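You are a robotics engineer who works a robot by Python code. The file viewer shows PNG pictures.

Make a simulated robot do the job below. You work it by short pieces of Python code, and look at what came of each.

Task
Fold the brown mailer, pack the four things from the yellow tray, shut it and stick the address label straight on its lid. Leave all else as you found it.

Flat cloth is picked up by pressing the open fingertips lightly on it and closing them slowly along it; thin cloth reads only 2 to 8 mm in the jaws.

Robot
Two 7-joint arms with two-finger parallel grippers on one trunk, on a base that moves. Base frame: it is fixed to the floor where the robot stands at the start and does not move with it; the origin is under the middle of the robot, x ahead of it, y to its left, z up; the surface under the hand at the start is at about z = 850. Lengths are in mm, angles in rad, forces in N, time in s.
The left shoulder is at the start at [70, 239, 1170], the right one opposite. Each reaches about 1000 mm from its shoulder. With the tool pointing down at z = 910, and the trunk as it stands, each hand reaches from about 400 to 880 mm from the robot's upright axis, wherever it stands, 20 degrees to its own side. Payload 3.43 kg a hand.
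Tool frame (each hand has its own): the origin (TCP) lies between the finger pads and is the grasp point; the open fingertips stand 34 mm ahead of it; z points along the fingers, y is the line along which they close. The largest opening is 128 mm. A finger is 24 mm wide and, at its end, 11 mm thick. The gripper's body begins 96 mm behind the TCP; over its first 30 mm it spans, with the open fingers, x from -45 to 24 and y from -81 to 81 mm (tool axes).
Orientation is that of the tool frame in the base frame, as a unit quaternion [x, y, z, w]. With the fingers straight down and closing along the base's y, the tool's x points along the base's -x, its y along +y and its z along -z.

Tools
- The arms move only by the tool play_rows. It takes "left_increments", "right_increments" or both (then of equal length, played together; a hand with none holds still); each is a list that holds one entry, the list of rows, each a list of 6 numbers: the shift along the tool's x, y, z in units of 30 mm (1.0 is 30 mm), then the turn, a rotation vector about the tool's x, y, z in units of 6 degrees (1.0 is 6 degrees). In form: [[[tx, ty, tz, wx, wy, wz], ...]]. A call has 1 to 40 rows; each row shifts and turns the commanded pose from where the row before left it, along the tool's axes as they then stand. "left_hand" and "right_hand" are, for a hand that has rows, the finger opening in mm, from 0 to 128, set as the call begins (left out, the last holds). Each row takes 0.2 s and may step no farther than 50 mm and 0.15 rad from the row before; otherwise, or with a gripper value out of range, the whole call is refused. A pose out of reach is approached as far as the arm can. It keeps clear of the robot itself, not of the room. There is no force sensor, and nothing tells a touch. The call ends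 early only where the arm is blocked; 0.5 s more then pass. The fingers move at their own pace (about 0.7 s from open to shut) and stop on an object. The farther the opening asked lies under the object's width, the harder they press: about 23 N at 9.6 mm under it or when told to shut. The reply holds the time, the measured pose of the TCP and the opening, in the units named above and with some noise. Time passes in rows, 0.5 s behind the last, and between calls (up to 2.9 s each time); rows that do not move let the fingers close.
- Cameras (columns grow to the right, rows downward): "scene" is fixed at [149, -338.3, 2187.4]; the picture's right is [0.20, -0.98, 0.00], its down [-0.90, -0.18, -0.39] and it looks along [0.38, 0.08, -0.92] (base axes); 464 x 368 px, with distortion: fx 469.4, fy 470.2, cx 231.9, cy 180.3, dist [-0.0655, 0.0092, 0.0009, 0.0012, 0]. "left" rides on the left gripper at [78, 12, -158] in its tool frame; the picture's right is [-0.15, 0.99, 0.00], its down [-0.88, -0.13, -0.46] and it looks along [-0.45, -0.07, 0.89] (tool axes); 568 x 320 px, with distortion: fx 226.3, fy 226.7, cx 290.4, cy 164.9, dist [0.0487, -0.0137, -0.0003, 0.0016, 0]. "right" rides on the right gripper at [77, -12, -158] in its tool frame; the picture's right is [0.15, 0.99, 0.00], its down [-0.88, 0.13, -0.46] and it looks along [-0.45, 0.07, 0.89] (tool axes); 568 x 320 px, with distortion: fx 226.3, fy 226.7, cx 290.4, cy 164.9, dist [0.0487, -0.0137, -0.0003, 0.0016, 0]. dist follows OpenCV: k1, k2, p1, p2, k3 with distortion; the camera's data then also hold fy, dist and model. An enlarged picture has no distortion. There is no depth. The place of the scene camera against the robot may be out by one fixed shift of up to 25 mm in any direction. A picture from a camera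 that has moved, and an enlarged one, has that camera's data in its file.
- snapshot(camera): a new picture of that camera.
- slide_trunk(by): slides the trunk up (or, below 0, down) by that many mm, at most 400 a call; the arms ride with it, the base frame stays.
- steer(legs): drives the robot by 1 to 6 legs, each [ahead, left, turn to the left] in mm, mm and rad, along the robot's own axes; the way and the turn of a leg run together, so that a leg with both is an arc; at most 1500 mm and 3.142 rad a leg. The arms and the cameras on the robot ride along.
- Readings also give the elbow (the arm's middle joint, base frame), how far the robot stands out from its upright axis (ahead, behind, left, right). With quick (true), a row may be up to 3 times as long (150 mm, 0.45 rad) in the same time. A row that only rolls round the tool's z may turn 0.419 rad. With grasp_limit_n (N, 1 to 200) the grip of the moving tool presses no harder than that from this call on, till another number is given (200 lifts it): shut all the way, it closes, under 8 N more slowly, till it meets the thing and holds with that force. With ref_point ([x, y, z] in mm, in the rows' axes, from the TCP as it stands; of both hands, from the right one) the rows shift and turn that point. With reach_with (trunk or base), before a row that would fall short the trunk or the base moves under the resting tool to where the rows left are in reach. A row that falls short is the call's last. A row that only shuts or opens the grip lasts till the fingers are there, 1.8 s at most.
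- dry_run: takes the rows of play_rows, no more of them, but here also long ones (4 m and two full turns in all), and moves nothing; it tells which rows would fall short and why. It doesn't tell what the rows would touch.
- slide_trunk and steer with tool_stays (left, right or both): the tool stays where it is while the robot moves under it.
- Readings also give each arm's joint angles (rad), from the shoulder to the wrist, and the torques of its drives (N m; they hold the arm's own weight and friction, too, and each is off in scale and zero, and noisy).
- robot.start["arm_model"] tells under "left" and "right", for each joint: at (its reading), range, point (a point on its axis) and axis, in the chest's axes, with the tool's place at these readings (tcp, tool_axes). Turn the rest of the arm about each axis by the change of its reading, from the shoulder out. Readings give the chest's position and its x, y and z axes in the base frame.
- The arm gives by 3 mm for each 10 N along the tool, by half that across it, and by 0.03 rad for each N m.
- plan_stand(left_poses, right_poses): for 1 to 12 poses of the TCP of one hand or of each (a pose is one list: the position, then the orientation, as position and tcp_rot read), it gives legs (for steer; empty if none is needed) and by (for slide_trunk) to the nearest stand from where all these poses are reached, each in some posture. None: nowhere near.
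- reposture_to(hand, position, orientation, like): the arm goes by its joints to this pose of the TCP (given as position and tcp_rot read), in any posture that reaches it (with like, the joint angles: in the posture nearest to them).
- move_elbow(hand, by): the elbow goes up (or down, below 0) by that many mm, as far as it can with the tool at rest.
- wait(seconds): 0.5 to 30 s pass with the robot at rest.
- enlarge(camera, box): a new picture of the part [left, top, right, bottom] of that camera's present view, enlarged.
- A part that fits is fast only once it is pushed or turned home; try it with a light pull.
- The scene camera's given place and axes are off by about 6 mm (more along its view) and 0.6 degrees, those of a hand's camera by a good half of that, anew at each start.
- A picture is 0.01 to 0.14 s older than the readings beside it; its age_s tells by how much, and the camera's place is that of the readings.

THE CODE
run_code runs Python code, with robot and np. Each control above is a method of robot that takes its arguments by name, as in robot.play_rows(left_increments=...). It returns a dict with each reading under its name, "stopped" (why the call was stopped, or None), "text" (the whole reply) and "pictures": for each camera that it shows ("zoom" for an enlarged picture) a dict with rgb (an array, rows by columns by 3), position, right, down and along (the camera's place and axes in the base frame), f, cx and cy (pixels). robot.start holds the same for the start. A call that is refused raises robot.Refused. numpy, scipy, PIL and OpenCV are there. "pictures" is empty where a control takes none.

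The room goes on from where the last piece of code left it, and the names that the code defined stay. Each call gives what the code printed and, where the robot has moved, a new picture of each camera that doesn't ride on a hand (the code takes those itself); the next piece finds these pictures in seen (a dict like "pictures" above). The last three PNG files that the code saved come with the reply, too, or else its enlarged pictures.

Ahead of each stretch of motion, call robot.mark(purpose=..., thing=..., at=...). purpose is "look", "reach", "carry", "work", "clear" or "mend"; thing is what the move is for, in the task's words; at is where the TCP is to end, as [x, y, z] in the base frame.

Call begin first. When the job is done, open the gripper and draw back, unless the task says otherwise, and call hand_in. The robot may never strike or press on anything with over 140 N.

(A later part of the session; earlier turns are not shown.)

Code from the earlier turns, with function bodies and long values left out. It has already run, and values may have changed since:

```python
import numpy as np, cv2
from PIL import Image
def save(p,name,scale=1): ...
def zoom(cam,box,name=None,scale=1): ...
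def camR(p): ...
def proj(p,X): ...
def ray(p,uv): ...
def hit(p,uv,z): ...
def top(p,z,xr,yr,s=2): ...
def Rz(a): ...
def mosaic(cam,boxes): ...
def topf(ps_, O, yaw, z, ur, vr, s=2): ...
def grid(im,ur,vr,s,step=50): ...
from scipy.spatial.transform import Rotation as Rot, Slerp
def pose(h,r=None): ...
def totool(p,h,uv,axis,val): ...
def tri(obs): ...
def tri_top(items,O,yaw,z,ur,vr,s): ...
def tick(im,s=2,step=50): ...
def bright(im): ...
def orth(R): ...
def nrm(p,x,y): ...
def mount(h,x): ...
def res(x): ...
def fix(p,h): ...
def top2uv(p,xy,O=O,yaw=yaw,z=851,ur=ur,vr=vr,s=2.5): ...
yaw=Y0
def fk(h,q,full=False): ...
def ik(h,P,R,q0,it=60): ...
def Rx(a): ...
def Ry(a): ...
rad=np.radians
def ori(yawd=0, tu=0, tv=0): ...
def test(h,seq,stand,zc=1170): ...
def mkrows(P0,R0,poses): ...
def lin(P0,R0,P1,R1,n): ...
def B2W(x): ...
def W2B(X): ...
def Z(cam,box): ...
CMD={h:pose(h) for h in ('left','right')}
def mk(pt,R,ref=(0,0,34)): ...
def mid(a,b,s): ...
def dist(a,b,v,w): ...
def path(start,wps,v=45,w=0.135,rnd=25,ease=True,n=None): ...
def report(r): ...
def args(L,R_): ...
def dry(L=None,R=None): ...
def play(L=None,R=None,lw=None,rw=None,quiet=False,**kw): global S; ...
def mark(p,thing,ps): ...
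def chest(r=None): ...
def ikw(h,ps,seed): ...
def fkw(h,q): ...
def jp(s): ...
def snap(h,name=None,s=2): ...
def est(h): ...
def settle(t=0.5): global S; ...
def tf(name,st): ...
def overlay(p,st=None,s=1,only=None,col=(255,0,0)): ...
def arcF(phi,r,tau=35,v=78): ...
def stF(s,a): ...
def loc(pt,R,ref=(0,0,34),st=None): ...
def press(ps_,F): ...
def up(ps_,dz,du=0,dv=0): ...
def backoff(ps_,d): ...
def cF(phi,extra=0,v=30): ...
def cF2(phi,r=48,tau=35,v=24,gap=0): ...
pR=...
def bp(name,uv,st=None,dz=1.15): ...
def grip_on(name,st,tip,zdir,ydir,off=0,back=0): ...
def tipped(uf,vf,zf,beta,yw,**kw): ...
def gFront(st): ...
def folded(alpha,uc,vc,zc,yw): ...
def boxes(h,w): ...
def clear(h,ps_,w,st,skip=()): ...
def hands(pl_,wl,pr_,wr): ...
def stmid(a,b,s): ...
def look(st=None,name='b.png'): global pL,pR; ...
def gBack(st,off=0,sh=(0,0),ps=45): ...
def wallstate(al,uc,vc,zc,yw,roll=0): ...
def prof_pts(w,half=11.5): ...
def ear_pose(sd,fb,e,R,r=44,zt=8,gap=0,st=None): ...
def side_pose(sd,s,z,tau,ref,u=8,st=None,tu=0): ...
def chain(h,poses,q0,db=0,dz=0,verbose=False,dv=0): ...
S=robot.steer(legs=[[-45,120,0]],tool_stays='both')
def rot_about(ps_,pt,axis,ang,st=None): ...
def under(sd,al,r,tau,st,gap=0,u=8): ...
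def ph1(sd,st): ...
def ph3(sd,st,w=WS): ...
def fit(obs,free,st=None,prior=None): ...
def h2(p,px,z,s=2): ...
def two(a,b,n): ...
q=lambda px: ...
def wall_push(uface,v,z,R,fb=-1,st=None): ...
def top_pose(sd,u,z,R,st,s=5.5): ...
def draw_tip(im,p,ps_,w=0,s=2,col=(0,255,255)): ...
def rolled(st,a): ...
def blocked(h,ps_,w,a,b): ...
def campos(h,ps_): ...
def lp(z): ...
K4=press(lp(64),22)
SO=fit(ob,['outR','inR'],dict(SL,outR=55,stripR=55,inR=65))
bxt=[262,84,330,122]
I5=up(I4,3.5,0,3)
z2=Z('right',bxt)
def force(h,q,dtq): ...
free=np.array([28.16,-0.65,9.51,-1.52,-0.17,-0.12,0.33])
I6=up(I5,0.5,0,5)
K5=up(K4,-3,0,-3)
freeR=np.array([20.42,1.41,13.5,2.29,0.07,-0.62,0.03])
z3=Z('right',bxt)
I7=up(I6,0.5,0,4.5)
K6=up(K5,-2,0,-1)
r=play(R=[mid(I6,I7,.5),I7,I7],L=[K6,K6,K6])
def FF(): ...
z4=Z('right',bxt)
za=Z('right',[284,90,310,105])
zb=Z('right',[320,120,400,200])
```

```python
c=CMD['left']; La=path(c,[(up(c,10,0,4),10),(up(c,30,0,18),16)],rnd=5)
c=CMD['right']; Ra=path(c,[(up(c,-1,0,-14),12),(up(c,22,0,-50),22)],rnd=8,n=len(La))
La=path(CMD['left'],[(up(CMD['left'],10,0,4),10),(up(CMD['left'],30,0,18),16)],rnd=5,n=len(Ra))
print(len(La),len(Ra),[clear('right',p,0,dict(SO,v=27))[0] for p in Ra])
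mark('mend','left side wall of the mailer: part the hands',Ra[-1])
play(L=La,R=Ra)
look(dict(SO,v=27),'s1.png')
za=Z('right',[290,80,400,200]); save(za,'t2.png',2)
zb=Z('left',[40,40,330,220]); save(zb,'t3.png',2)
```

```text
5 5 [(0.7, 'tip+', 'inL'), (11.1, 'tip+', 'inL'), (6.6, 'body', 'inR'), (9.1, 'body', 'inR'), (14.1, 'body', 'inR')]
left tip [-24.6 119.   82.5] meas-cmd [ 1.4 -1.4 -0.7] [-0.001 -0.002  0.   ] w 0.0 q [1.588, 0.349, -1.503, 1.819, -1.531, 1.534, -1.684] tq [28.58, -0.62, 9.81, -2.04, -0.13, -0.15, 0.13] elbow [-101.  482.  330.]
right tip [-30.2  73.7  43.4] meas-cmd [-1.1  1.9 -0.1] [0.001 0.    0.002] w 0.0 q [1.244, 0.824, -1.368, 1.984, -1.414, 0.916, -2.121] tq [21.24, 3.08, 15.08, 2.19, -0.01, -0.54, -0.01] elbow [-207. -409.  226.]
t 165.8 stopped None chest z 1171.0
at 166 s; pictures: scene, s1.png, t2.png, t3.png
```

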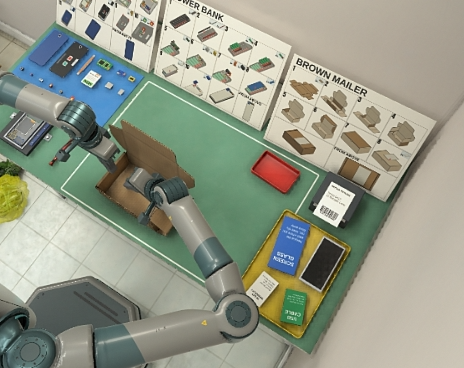

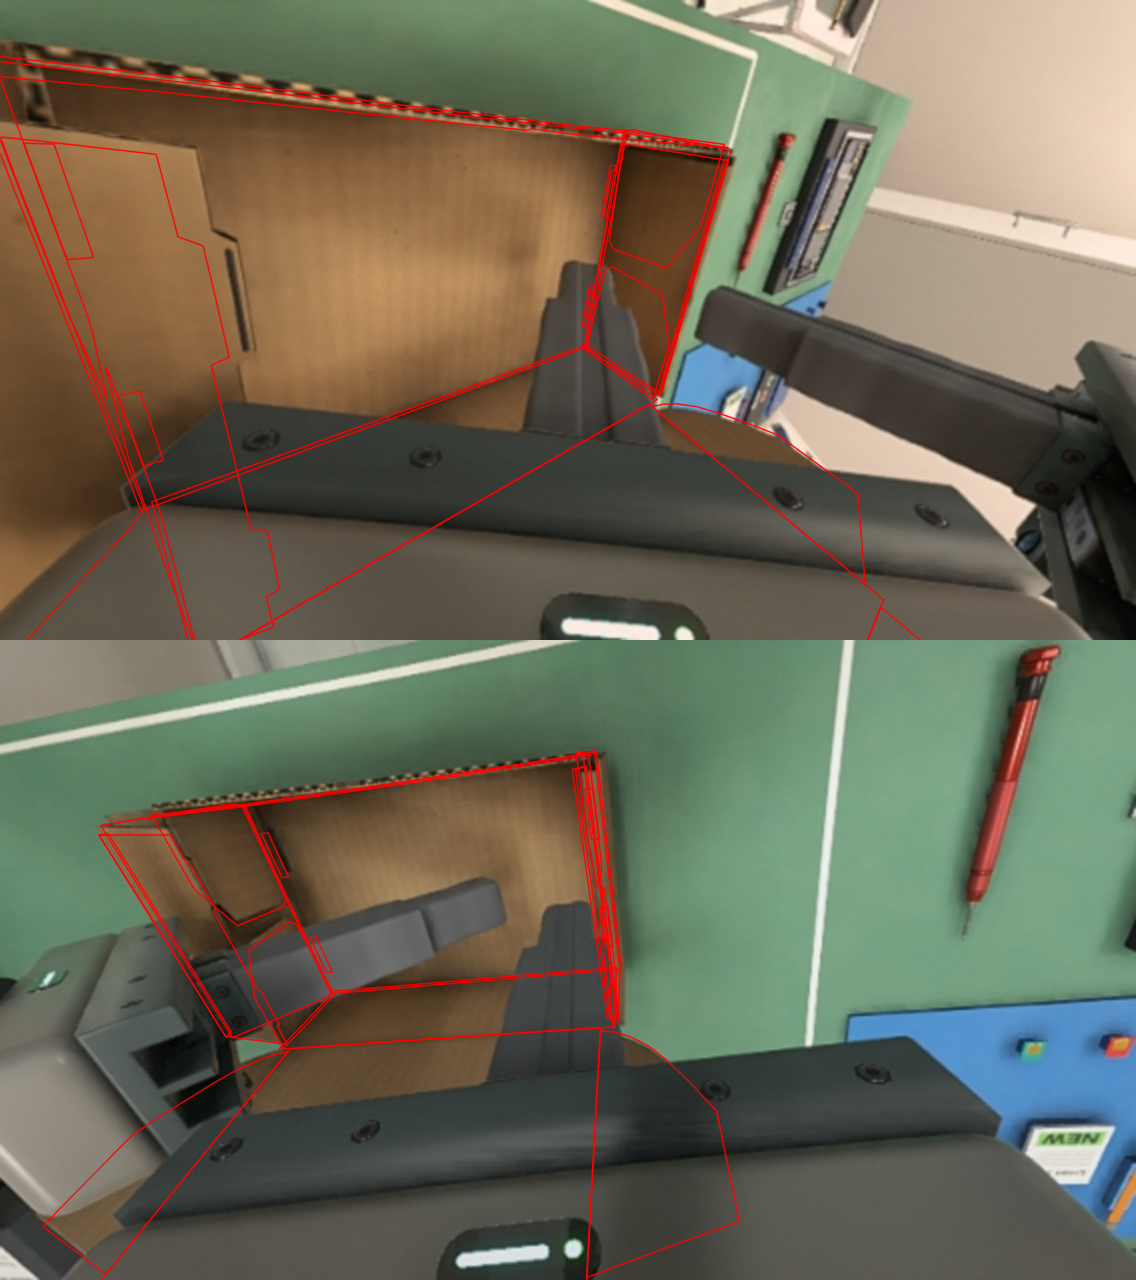

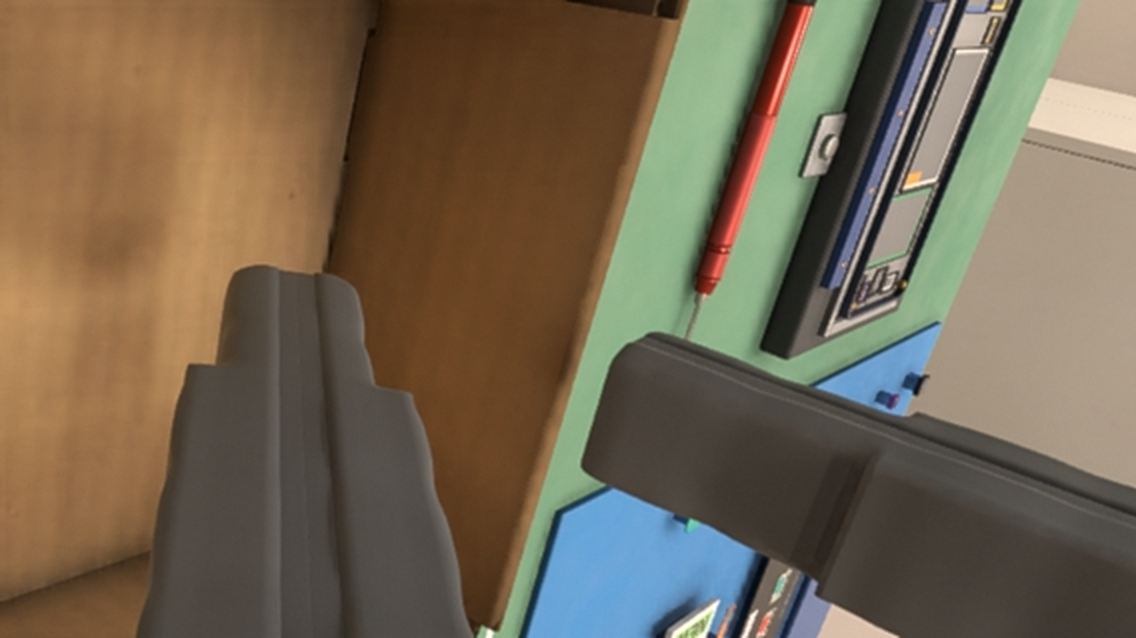

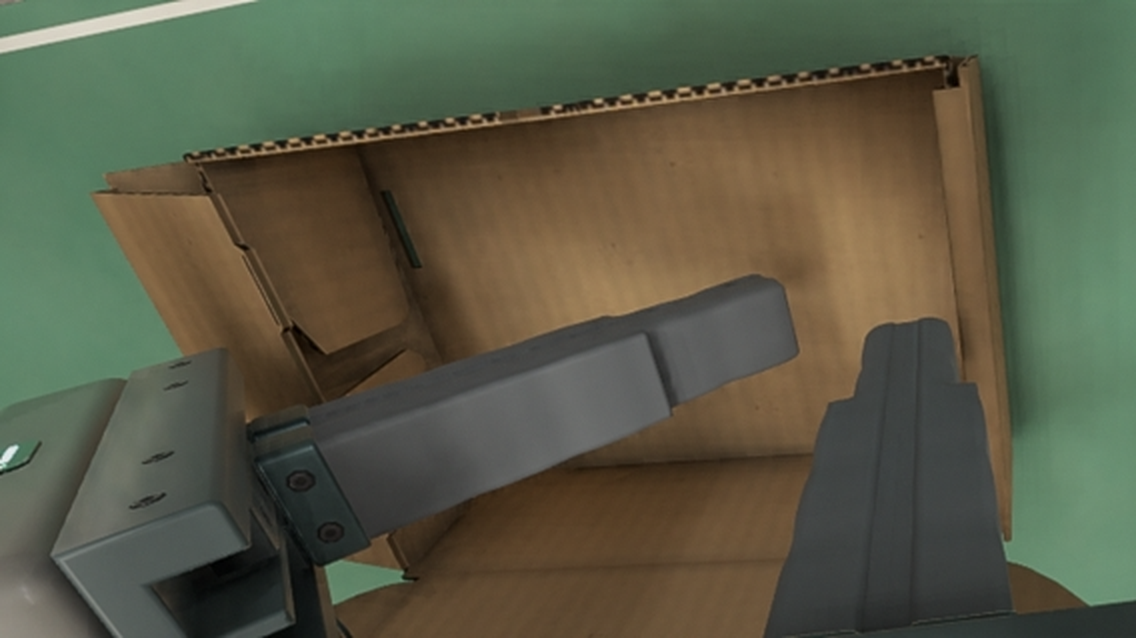

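```python
SO.update(stripL=88,inL=90,v=29)
ob=[(zb,2,'front',(-128.5,104.7),(947,61),0),(zb,2,'front',(-128.5,-104.7),(186,158),0),(zb,2,'floor',(-48.7,-99),(390,190)),(zb,2,'floor',(-21.1,-99),(421,266)),(zb,2,'outL',(-66,107.7),(977,56),-1.2),(zb,2,'back',(128.7,-104.7),(406,577),0),(zb,2,'outL',(67.4,170.7),(1011,538),-1.2),(zb,2,'inL',(-63.3,177),(933,91),-1.2),
(zb,2,'inR',(-63.3,-177),(92,194),-1.2),(zb,2,'outR',(-67.4,-170.7),(106,176),0),(zb,2,'inR',(-60.3,-237.7),(210,196),-1.2),(pR,2,'inR',(-60.3,-237.7),(195,147),-1.2)]
SO=fit(ob,['u','v','yaw','front','back','outR','inR','stripR'],SO,prior=dict(stripR=0.1))
P,R_=zb['tool']; print('pic-cmd',(Rz(-yaw)@(P-CMD['left'][0])).round(1),(Rz(-yaw)@Rot.from_matrix(R_@CMD['left'][1].T).as_rotvec()).round(3))
for nm,uv in (('outer top',('outR',(0,-170.7))),('inner hinge',('inR',(0,-177))),('inner end',('inR',(0,-237.7)))): 
    X=bp(uv[0],uv[1],SO,0); print(nm,'s',round(X[1]-SO['v']+107.7,1),'z',round(X[2],1))
za=Z('right',[288,80,338,112]); save(za,'t2.png',2)
```

```text
{'u': -26.2, 'v': 30.9, 'yaw': -1.7, 'front': 87.1, 'back': 84.7, 'outR': 50.2, 'inR': 54.4, 'stripR': 56.7} res mm [ 0.9 -0.7 -1.   0.9 -0.4  0.1  0.4  0.9  1.4  0.1 -1.1  0.7  0.9  0.8
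  0.3 -0.7 -0.1  0.  -1.  -0.2 -0.   0.4  0.1 -0.6]
pic-cmd [ 1.6 -0.5 -0.3] [ 0.002 -0.001  0.002]
outer top s -40.3 z 49.6
inner hinge s -38.4 z 55.6
inner end s 19.0 z 75.0
at 166 s; pictures: t2.png
```

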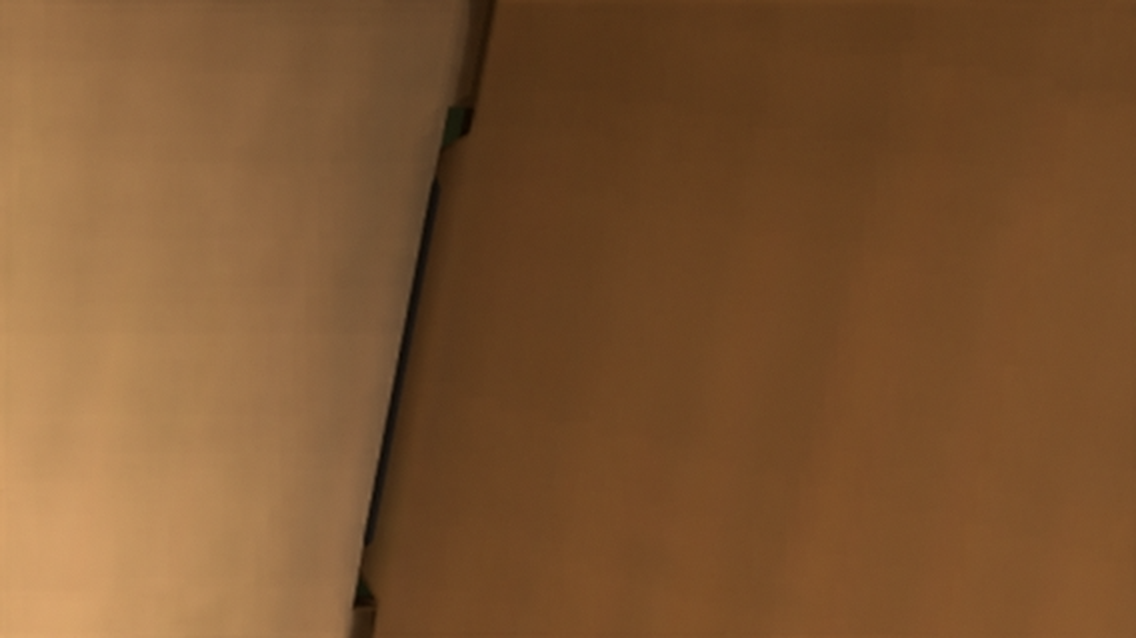

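```python
SO.update(u=-27,v=31.2); SL=dict(SO)
def rp(s,z,t): return side_pose(-1,s,z,t,(0,-23,34),8,SO)
M1=loc([2,-40,108],ori(0,0,-42),st=SO); M2=rp(-58,82,45); M3=rp(-54,43,45)
seq=[rp(-30,44,45),rp(-14,46,45),rp(-0.8,45,40),rp(-0.5,41,25),rp(-0.5,36.5,10),rp(-0.5,33,0)]
Rp=path(CMD['right'],[(M1,42),(M2,42),(M3,24)]+[(p,15) for p in seq],rnd=14,w=0.12)
LT=lambda z: side_pose(1,3.1,z,0,(0,0,34),0,SO)
Lp=path(CMD['left'],[(LT(72),12),(LT(64),5),(LT(56),4)],rnd=3); Lp+= [Lp[-1]]*(len(Rp)-len(Lp))
print(len(Rp),[clear('right',p,46,SO)[0] for p in Rp[:12]],min(hands(a,0,b,46) for a,b in zip(Lp,Rp)))
print(chain('right',Rp,S['right_joint angles']))
if dry(L=Lp,R=Rp):
    mark('mend','right side wall of the mailer: roll over the ears again',Rp[-1])
    play(L=Lp,R=Rp,rw=46)
    look(dict(SO,outR=90,stripR=70,inR=65),'s1.png')
```

```text
17 [(25.2, 'shank-', 'inR'), (22.0, 'shank-', 'inR'), (21.3, 'tip-', 'inR'), (10.0, 'tip-', 'inR'), (19.2, 'tip-', 'inR'), (22.0, 'tip-', 'inR'), (11.1, 'tip-', 'outR'), (0.8, 'tip-', 'outR'), (-4.5, 'tip-', 'inR'), (-6.5, 'tip-', 'inR'), (-4.4, 'tip-', 'inR'), (-5.9, 'tip-', 'inR')] (30.8, 'tip-', 'tip+')
(0.0, 0.43, 233, -494, array([ 1.51928984,  0.68955286, -1.55102398,  1.94047347, -1.61247218,
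        1.5736247 , -1.85668972]))
dry: every row is in reach
left tip [-24.3 135.1  64.6] meas-cmd [-0.4 -0.6  8.6] [-0.002  0.002  0.003] w 0.0 q [1.593, 0.323, -1.55, 1.792, -1.546, 1.59, -1.705] tq [19.76, -1.01, 2.48, -2.68, -0.89, -0.74, 0.24] elbow [-95. 470. 330.]
right tip [-21.7 -56.1  35.6] meas-cmd [-0.3 -1.5  2.6] [-0.011 -0.006 -0.005] w 48.0 q [1.545, 0.688, -1.567, 1.955, -1.606, 1.578, -1.836] tq [21.5, -3.15, 14.47, 0.47, 0.04, -2.65, -0.1] elbow [-156. -362.  310.]
t 169.7 stopped None chest z 1167.8
at 170 s; pictures: scene, s1.png
```

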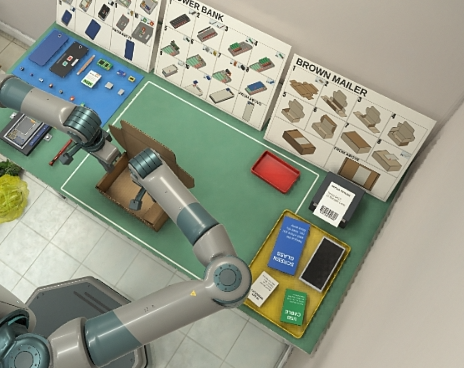

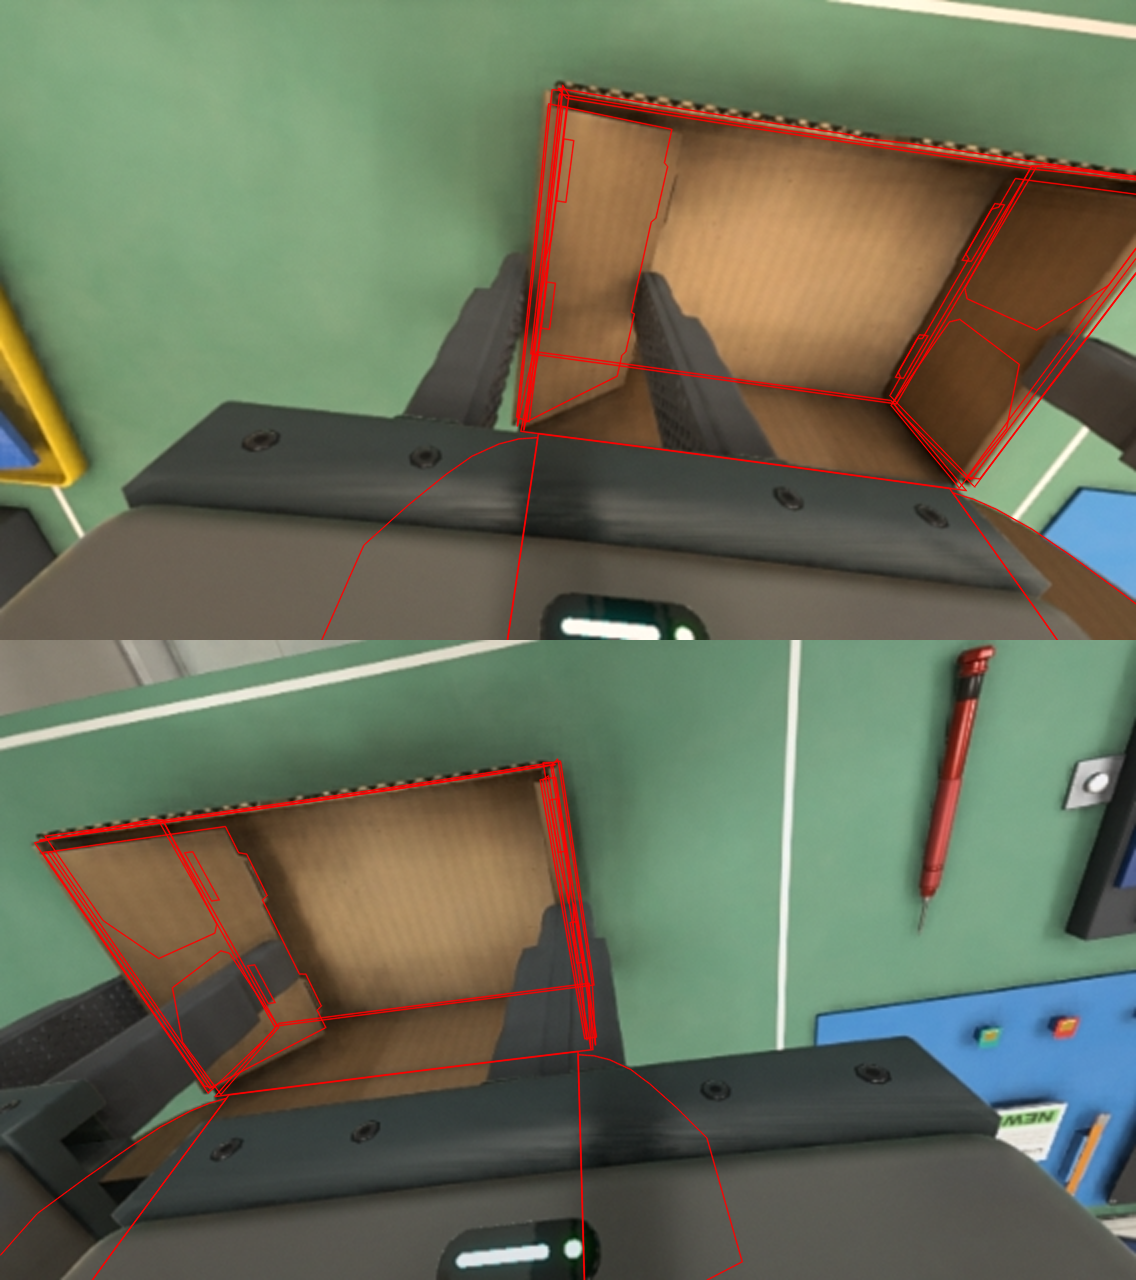

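```python
SRr=dict(SO,v=27.8)
C2=side_pose(-1,3.2,21,0,(0,0,34),8,SRr)
Rp=[mid(CMD['right'],C2,s) for s in (0.5,0.85,1,1,1)]
mark('mend','right side wall of the mailer: squeeze shut',C2)
r=play(R=Rp,rw=0,grasp_limit_n=200); print(r['text'][:60],'...',r['text'][-100:])
SL.update(outR=90,stripR=75,inR=105,v=29)
look(SL,'s1.png')
bxr=[66,100,130,136]
z0=Z('left',bxr); zb=Z('right',[486,102,554,140]); two(z0,zb,'t2.png')
```

```text
left tip [-23.4 136.2  66.4] meas-cmd [ 0.4  0.6 10.4] [-0.002 -0.     0.003] w 0.0 q [1.59, 0.323, -1.555, 1.792, -1.553, 1.587, -1.703] tq [19.17, -0.84, 3.13, -2.39, -0.54, -0.65, 0.19] elbow [-93. 469. 331.]
right tip [-23.  -71.6  25.7] meas-cmd [-0.9  5.5  4.7] [-0.004 -0.003 -0.003] w 8.3 q [1.522, 0.735, -1.576, 1.967, -1.625, 1.552, -1.869] tq [18.96, 0.98, 8.73, 1.38, 0.37, 0.83, 0.02] elbow [-168. -380.  304.]
t 171.0 stopped None chest z 1171.9
time_s: 171.0
left_position: [647.5, 140.7, 950.9]
left_tcp_ ... 328.7, 1171.9]
chest axes: [[0.9333, -0.359, -0.0022], [0.359, 0.9333, 0.0], [0.0021, -0.0008, 1.0]]
at 171 s; pictures: scene, s1.png, t2.png
```

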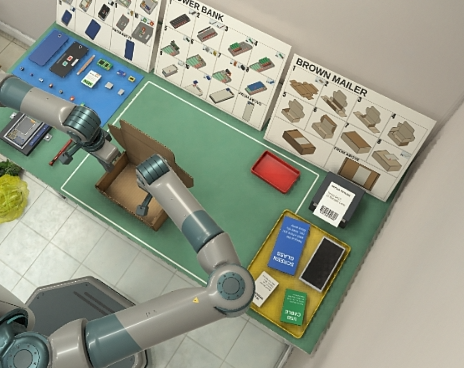

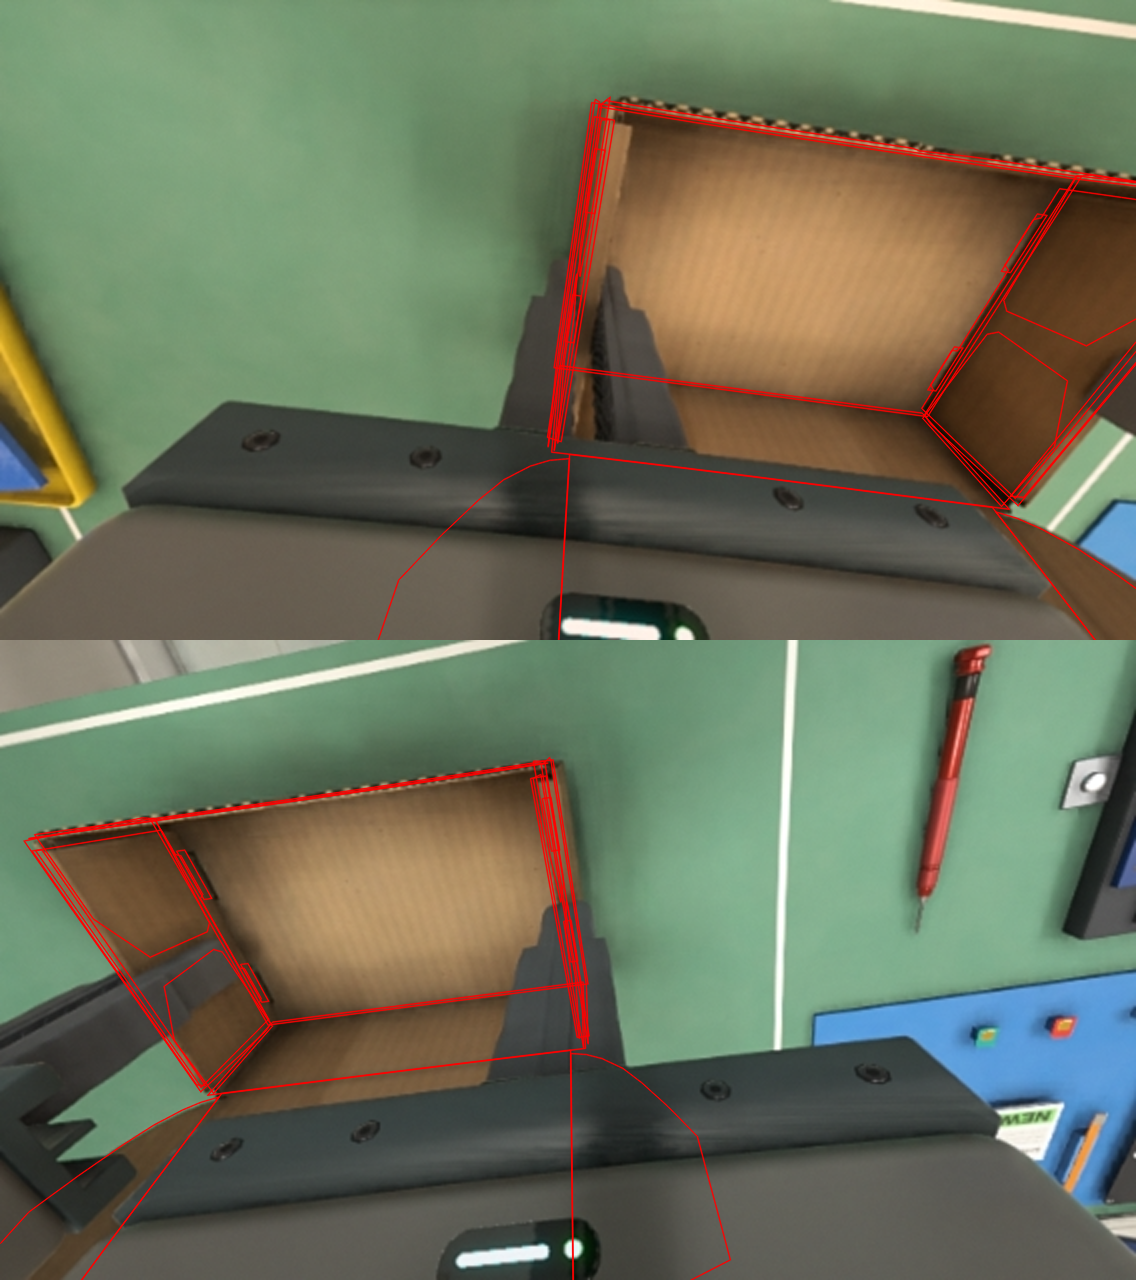

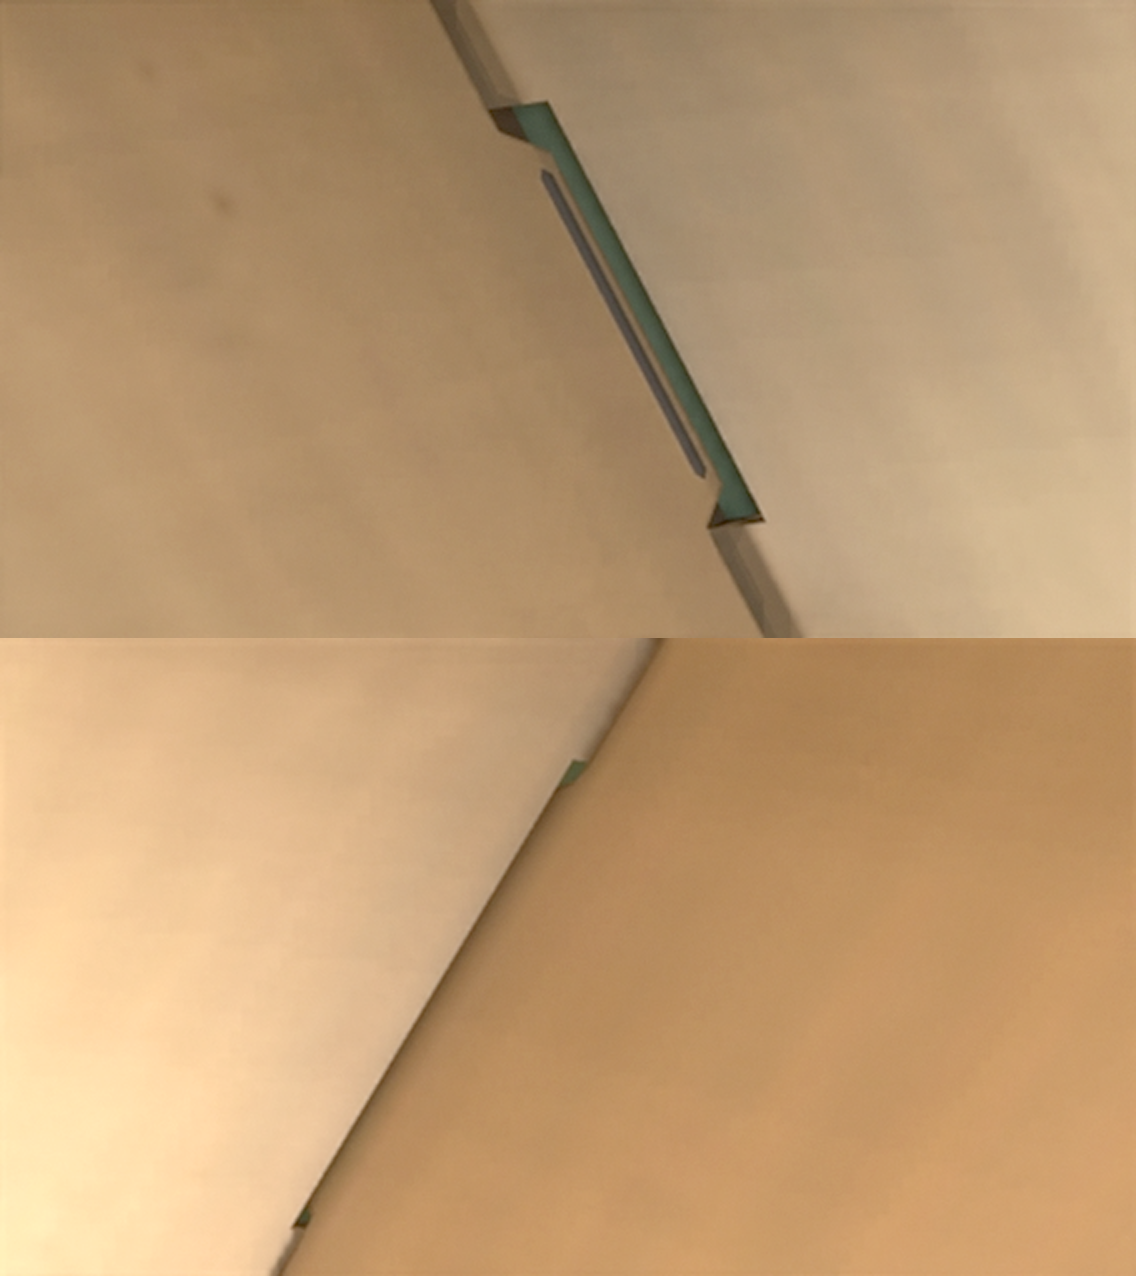

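```python
SL.update(v=29.3)
RT=Rz(rad(20))@ori(90,0,57)
U1=side_pose(1,8,92,4,(0,0,34),-4,SL)
U2=loc([-35,45,112],Rz(rad(8))@ori(45,0,35),st=SL); U3=top_pose(-1,-47,95,RT,SL,s=45); T1=top_pose(-1,-47,74,RT,SL)
Lb=path(CMD['left'],[(U1,24),(U2,45),(U3,45),(T1,20)],rnd=20,w=0.145)
print(len(Lb),min(hands(p,0,C2,9) for p in Lb),[clear('left',p,0,SL)[0][0] for p in Lb],chain('left',Lb,S['left_joint angles'])[:4])
if dry(L=Lb):
    mark('reach','right side wall of the mailer: its top',T1)
    play(L=Lb,R=[C2]*len(Lb),grasp_limit_n=7)
    freeL=np.array(S['left_joint torques'])
    look(SL,'s1.png')
    za=Z('right',[250,40,410,150]); im=overlay(za,SL,2,only=('outR','stripR','inR')); Image.fromarray(draw_tip(im,za,CMD['left'])).save('t2.png')
```

```text
19 (24.6, 'shank-', 'body') [-0.4, 19.5, 25.2, 28.3, 31.7, 36.2, 41.6, 47.7, 48.4, 46.7, 43.4, 40.2, 37.7, 35.2, 33.4, 30.9, 23.5, 10.0, 5.9] (0.0, 0.34, 134, 462)
dry: every row is in reach
left tip [-76.4 -76.7  80.5] meas-cmd [-1.4  0.8 -2.6] [-0.003 -0.005  0.002] w 0.0 q [1.045, 0.293, -1.26, 2.142, -2.377, 1.042, 0.48] tq [23.99, -2.31, 8.28, 2.07, -0.61, -0.79, 0.26] elbow [-143.  459.  118.]
right tip [-24.  -73.7  24. ] meas-cmd [-1.8  2.9  3. ] [ 0.008 -0.001  0.005] w 8.6 q [1.525, 0.742, -1.571, 1.97, -1.618, 1.55, -1.881] tq [18.79, 1.21, 10.04, 0.16, 0.08, 0.55, 0.08] elbow [-168. -379.  304.]
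t 175.4 stopped None chest z 1169.3
at 175 s; pictures: scene, s1.png, t2.png
```

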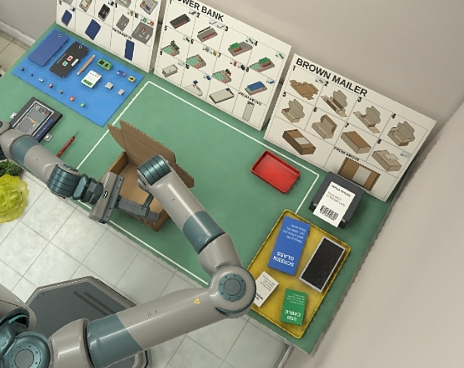

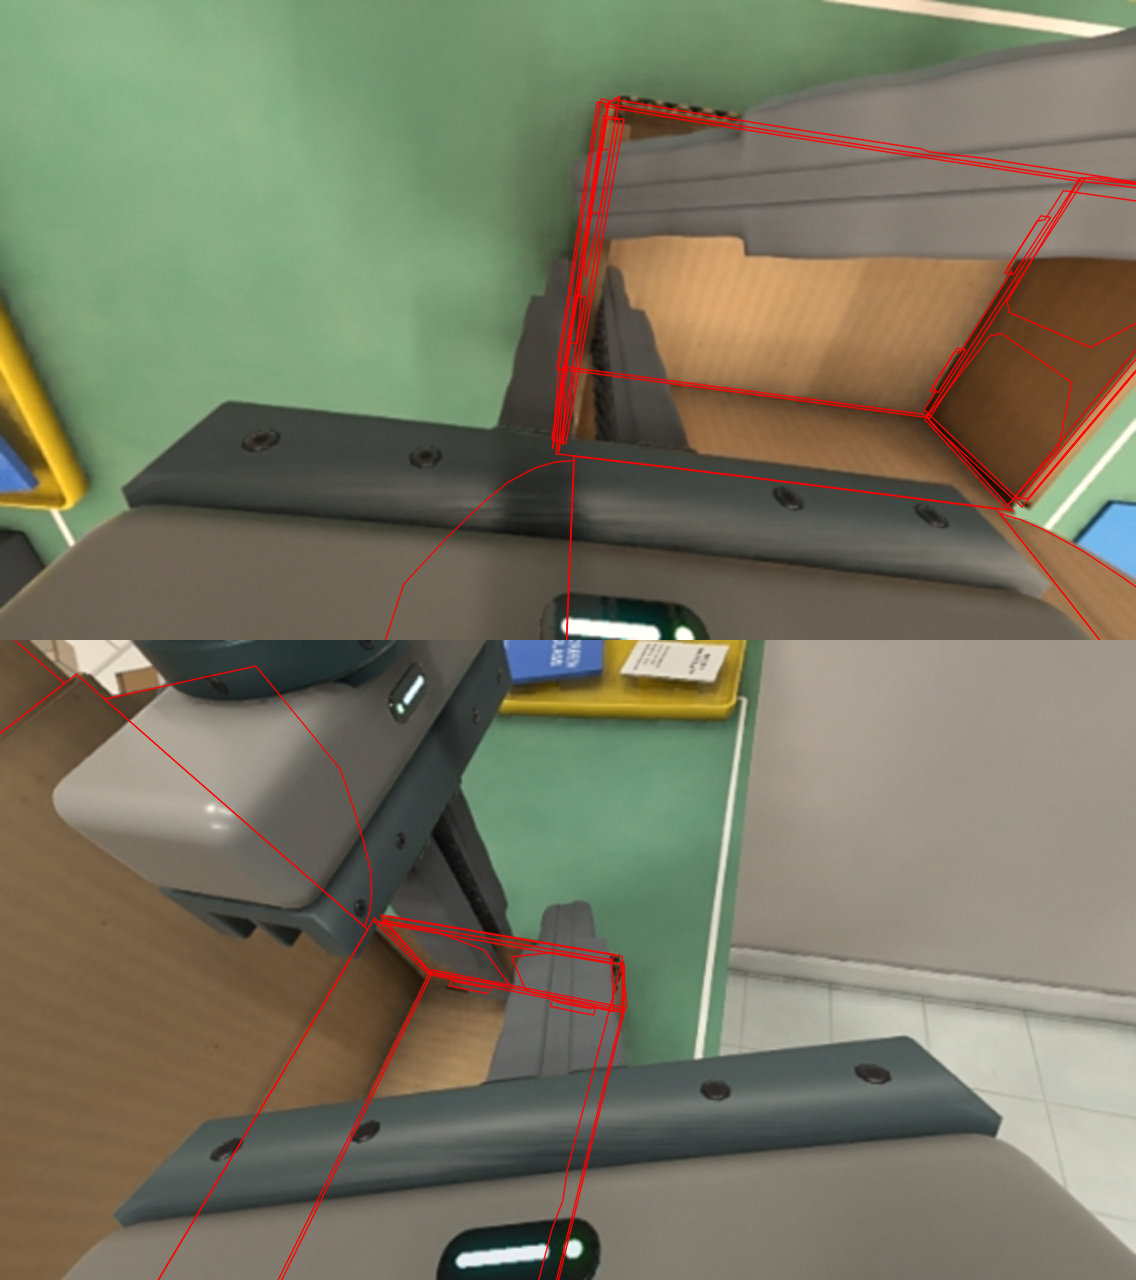

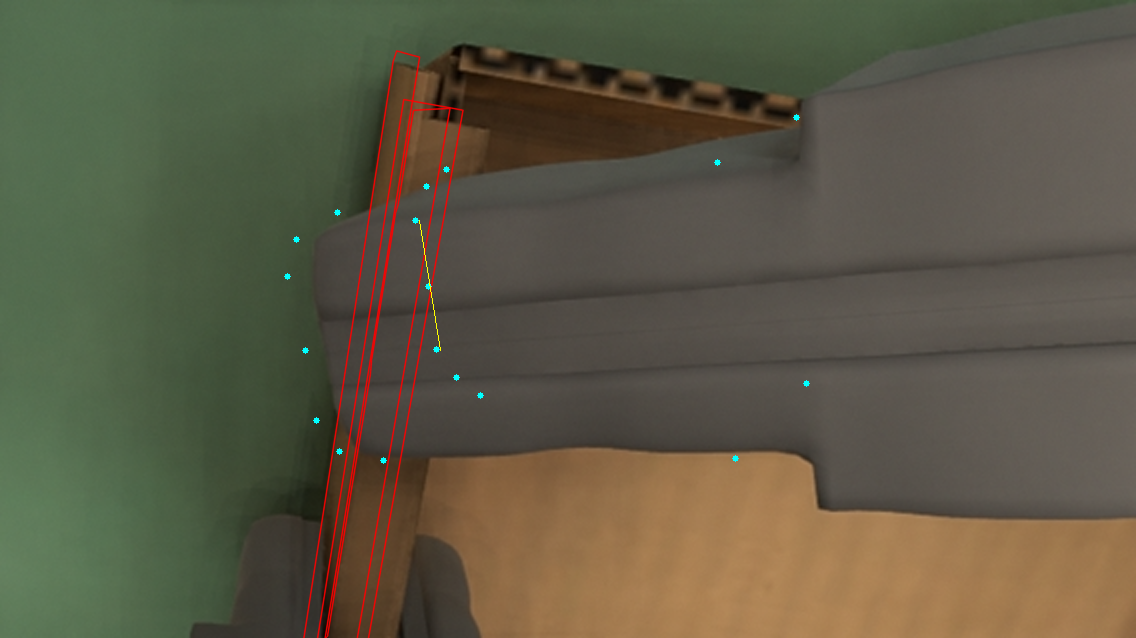

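```python
bxb=[208,160,256,187]
z0=Z('left',bxb)
T2=top_pose(-1,-47,67,RT,SL,s=4.3); T3=press(top_pose(-1,-47,63.5,RT,SL,s=4.3),52)
mark('work','right side wall of the mailer: press its top down',T3)
r=play(L=path(CMD['left'],[(T2,6),(T3,4)],rnd=0)+[T3])
print('L',force('left',S['left_joint angles'],np.array(S['left_joint torques'])-freeL)[0],r['text'][:40],'...',r['text'][-60:])
z1=Z('left',bxb); two(z0,z1,'t2.png')
```

```text
left tip [-75.2 -83.7  75.7] meas-cmd [-1.5 -1.1 12.5] [-0.025 -0.018 -0.002] w 0.0 q [1.016, 0.291, -1.264, 2.128, -2.41, 1.004, 0.459] tq [14.58, 3.93, -0.38, -4.13, 0.84, 3.5, 0.19] elbow [-148.  454.  109.]
right tip [-24.  -73.6  23.6] meas-cmd [-1.9  3.   2.6] [ 0.006 -0.001  0.005] w 9.0 q [1.524, 0.74, -1.573, 1.965, -1.62, 1.548, -1.885] tq [19.48, 1.49, 10.66, 1.24, 0.65, 0.78, -0.02] elbow [-168. -379.  304.]
t 176.9 stopped None chest z 1170.0
L [  2.    1.2 -20.7] time_s: 176.9
left_position: [520.8, -16 ... , -0.0023], [0.3595, 0.9331, 0.0002], [0.0021, -0.001, 1.0]]
at 177 s; pictures: scene, t2.png
```

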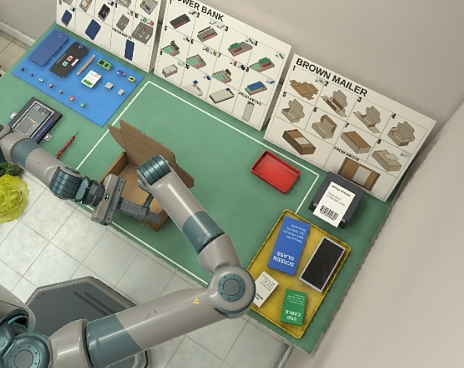

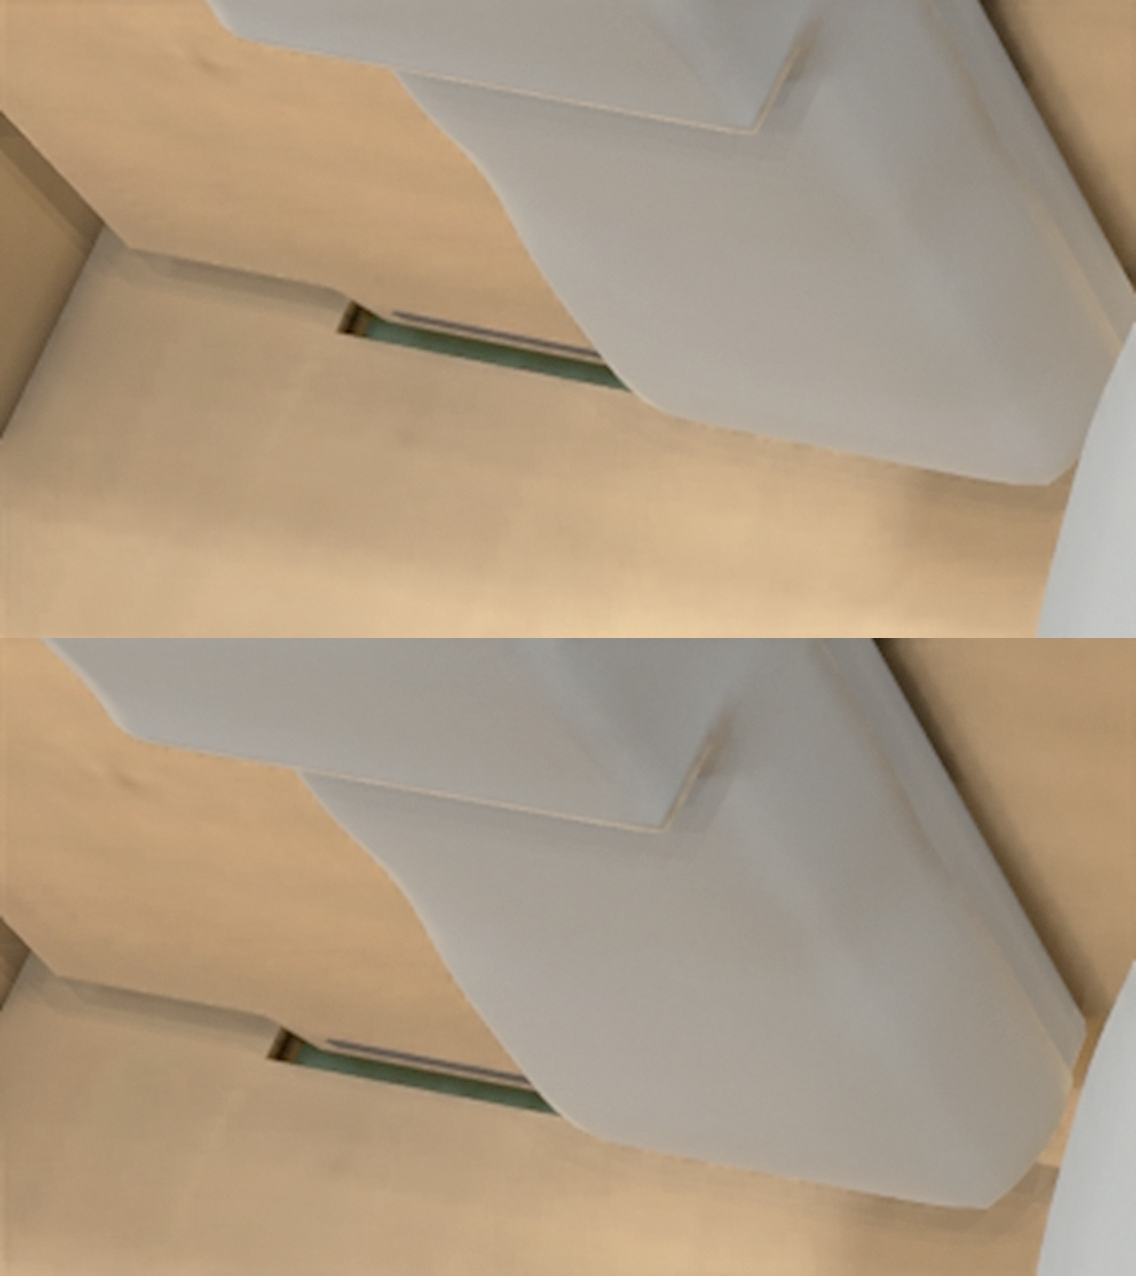

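```python
T4=press(top_pose(-1,-47,63.5,RT,SL,s=4.3),115)
r=play(L=path(CMD['left'],[(T4,4)],rnd=0)+[T4])
print('L',force('left',S['left_joint angles'],np.array(S['left_joint torques'])-freeL)[0],r['text'][:40],'...',r['text'][-60:])
z2=Z('left',[206,163,254,190]); two(z1,z2,'t2.png')
za=Z('right',[250,40,410,150]); save(za,'t3.png',2)
```

```text
left tip [-75.6 -85.6  72.5] meas-cmd [-3.5  1.4 20.9] [-0.044 -0.033 -0.003] w 0.0 q [0.997, 0.29, -1.264, 2.119, -2.435, 0.979, 0.449] tq [5.04, 8.23, -9.8, -9.57, 2.58, 7.23, 0.35] elbow [-156.  456.  100.]
right tip [-24.  -73.8  23.6] meas-cmd [-1.9  2.9  2.6] [ 0.007 -0.003  0.005] w 9.0 q [1.52, 0.74, -1.573, 1.962, -1.621, 1.546, -1.89] tq [20.16, 0.39, 10.18, 2.47, 1.01, 0.33, -0.04] elbow [-170. -382.  304.]
t 178.2 stopped None chest z 1169.8
L [  2.1  -0.6 -41. ] time_s: 178.2
left_position: [519.6, -17 ... 594, -0.0009], [0.3594, 0.9332, -0.0004], [0.001, 0.0, 1.0]]
at 178 s; pictures: scene, t2.png, t3.png
```

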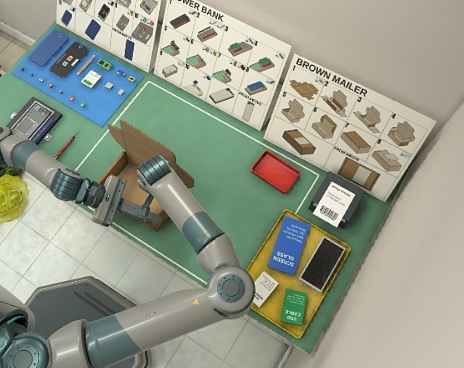

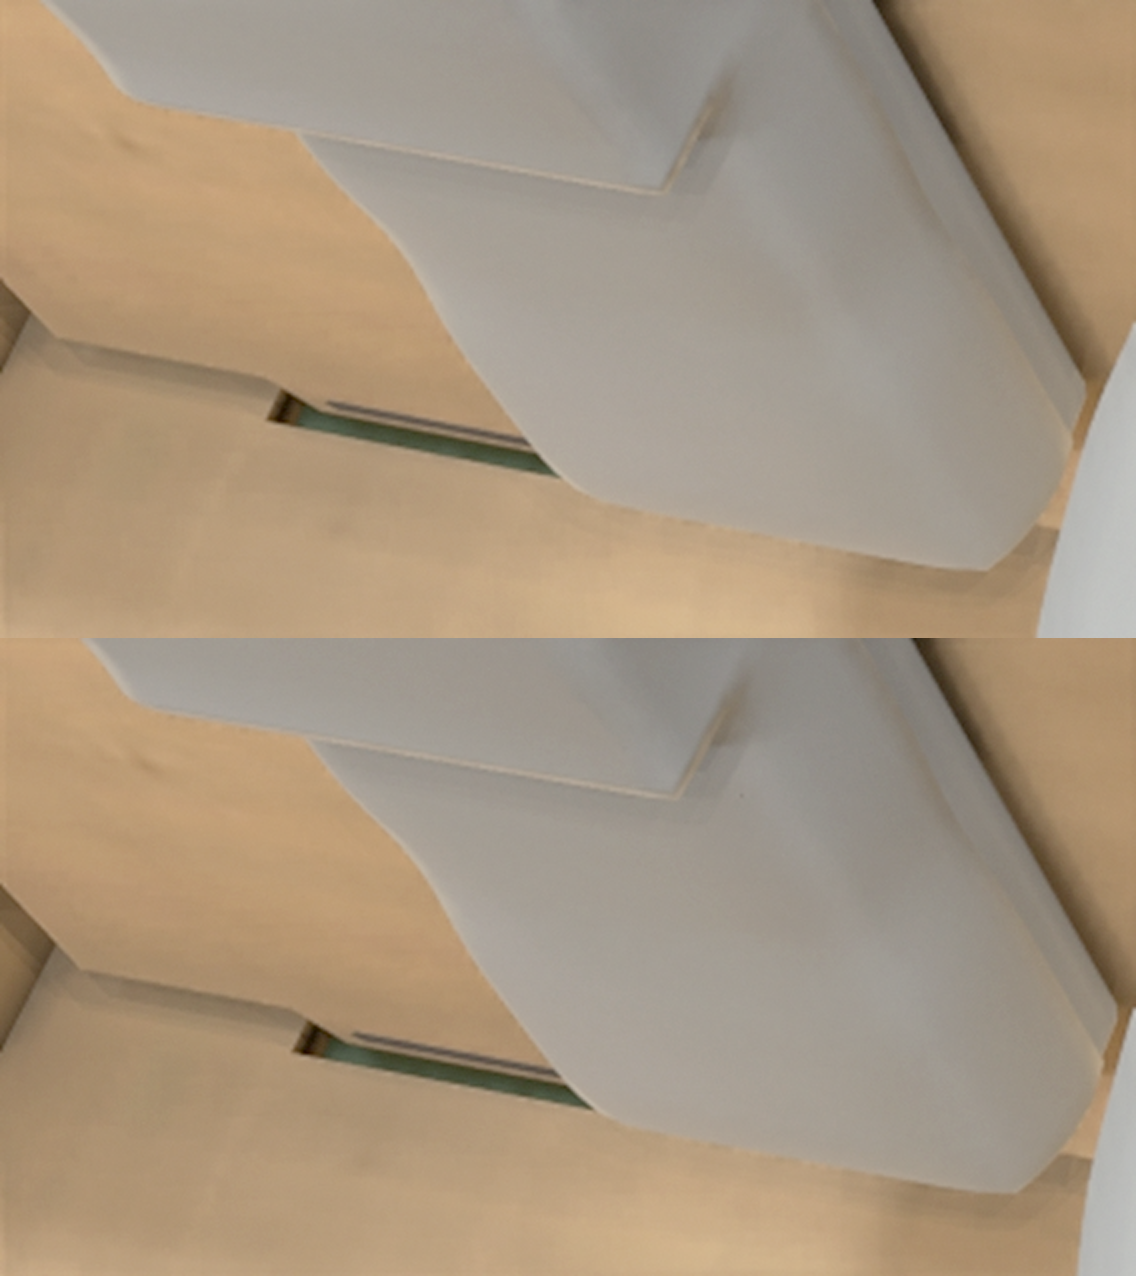

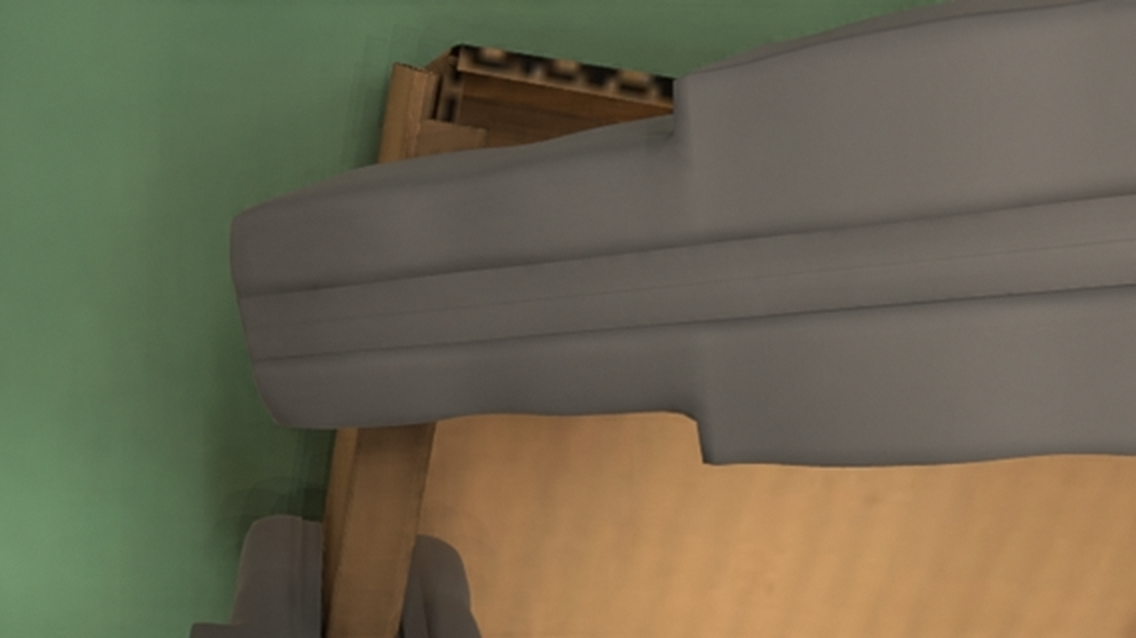

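```python
tp=lambda z,s=4.5: top_pose(-1,-47,z,RT,SL,s=s)
mark('mend','right side wall of the mailer: press its top down',tp(66))
Lp=path(CMD['left'],[(tp(66,-2),14),(tp(73,1),8),(tp(72),6)],rnd=2)
r=play(L=Lp)
za=Z('right',[250,40,410,150]); z1=Z('left',bxb)
r=play(L=path(CMD['left'],[(tp(64),4),(tp(47),5)],rnd=0)+[tp(47)])
print('L',force('left',S['left_joint angles'],np.array(S['left_joint torques'])-freeL)[0],r['text'][:40],'...',r['text'][-60:])
z2=Z('left',bxb); two(z1,z2,'t2.png')
zb=Z('right',[250,40,410,150]); two(za,zb,'t3.png')
```

```text
left tip [-74.9 -78.9  80.9] meas-cmd [ 0.  -0.4 -0.2] [-0.001 -0.004  0.005] w 0.0 q [1.044, 0.29, -1.26, 2.14, -2.382, 1.04, 0.48] tq [24.29, -1.55, 8.31, 1.49, -0.41, -0.93, 0.28] elbow [-144.  460.  117.]
right tip [-24.1 -73.8  23.6] meas-cmd [-1.9  2.9  2.6] [ 0.006 -0.001  0.005] w 9.1 q [1.524, 0.742, -1.573, 1.97, -1.62, 1.548, -1.881] tq [19.37, 1.34, 10.75, 0.34, 0.08, 0.8, 0.05] elbow [-168. -383.  302.]
t 179.5 stopped None chest z 1168.6
left tip [-76.2 -81.5  75.1] meas-cmd [-1.5 -2.1 17.5] [-0.048 -0.029 -0.004] w 0.0 q [0.997, 0.304, -1.26, 2.133, -2.429, 0.976, 0.45] tq [7.02, 9.69, -7.73, -7.89, 2.43, 6.99, 0.24] elbow [-150.  460.  102.]
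right tip [-22.9 -73.5  23.9] meas-cmd [-0.8  3.6  2.9] [-0.004 -0.003  0.003] w 9.2 q [1.522, 0.735, -1.574, 1.962, -1.623, 1.55, -1.883] tq [20.43, 1.39, 9.74, -0.18, 0.18, 0.92, 0.09] elbow [-169. -377.  303.]
t 181.4 stopped None chest z 1169.7
L [  0.3   6.4 -35.9] time_s: 181.4
left_position: [520.7, -13 ... 96, -0.0013], [0.3596, 0.9331, 0.0], [0.0012, -0.0005, 1.0]]
at 181 s; pictures: scene, t2.png, t3.png
```

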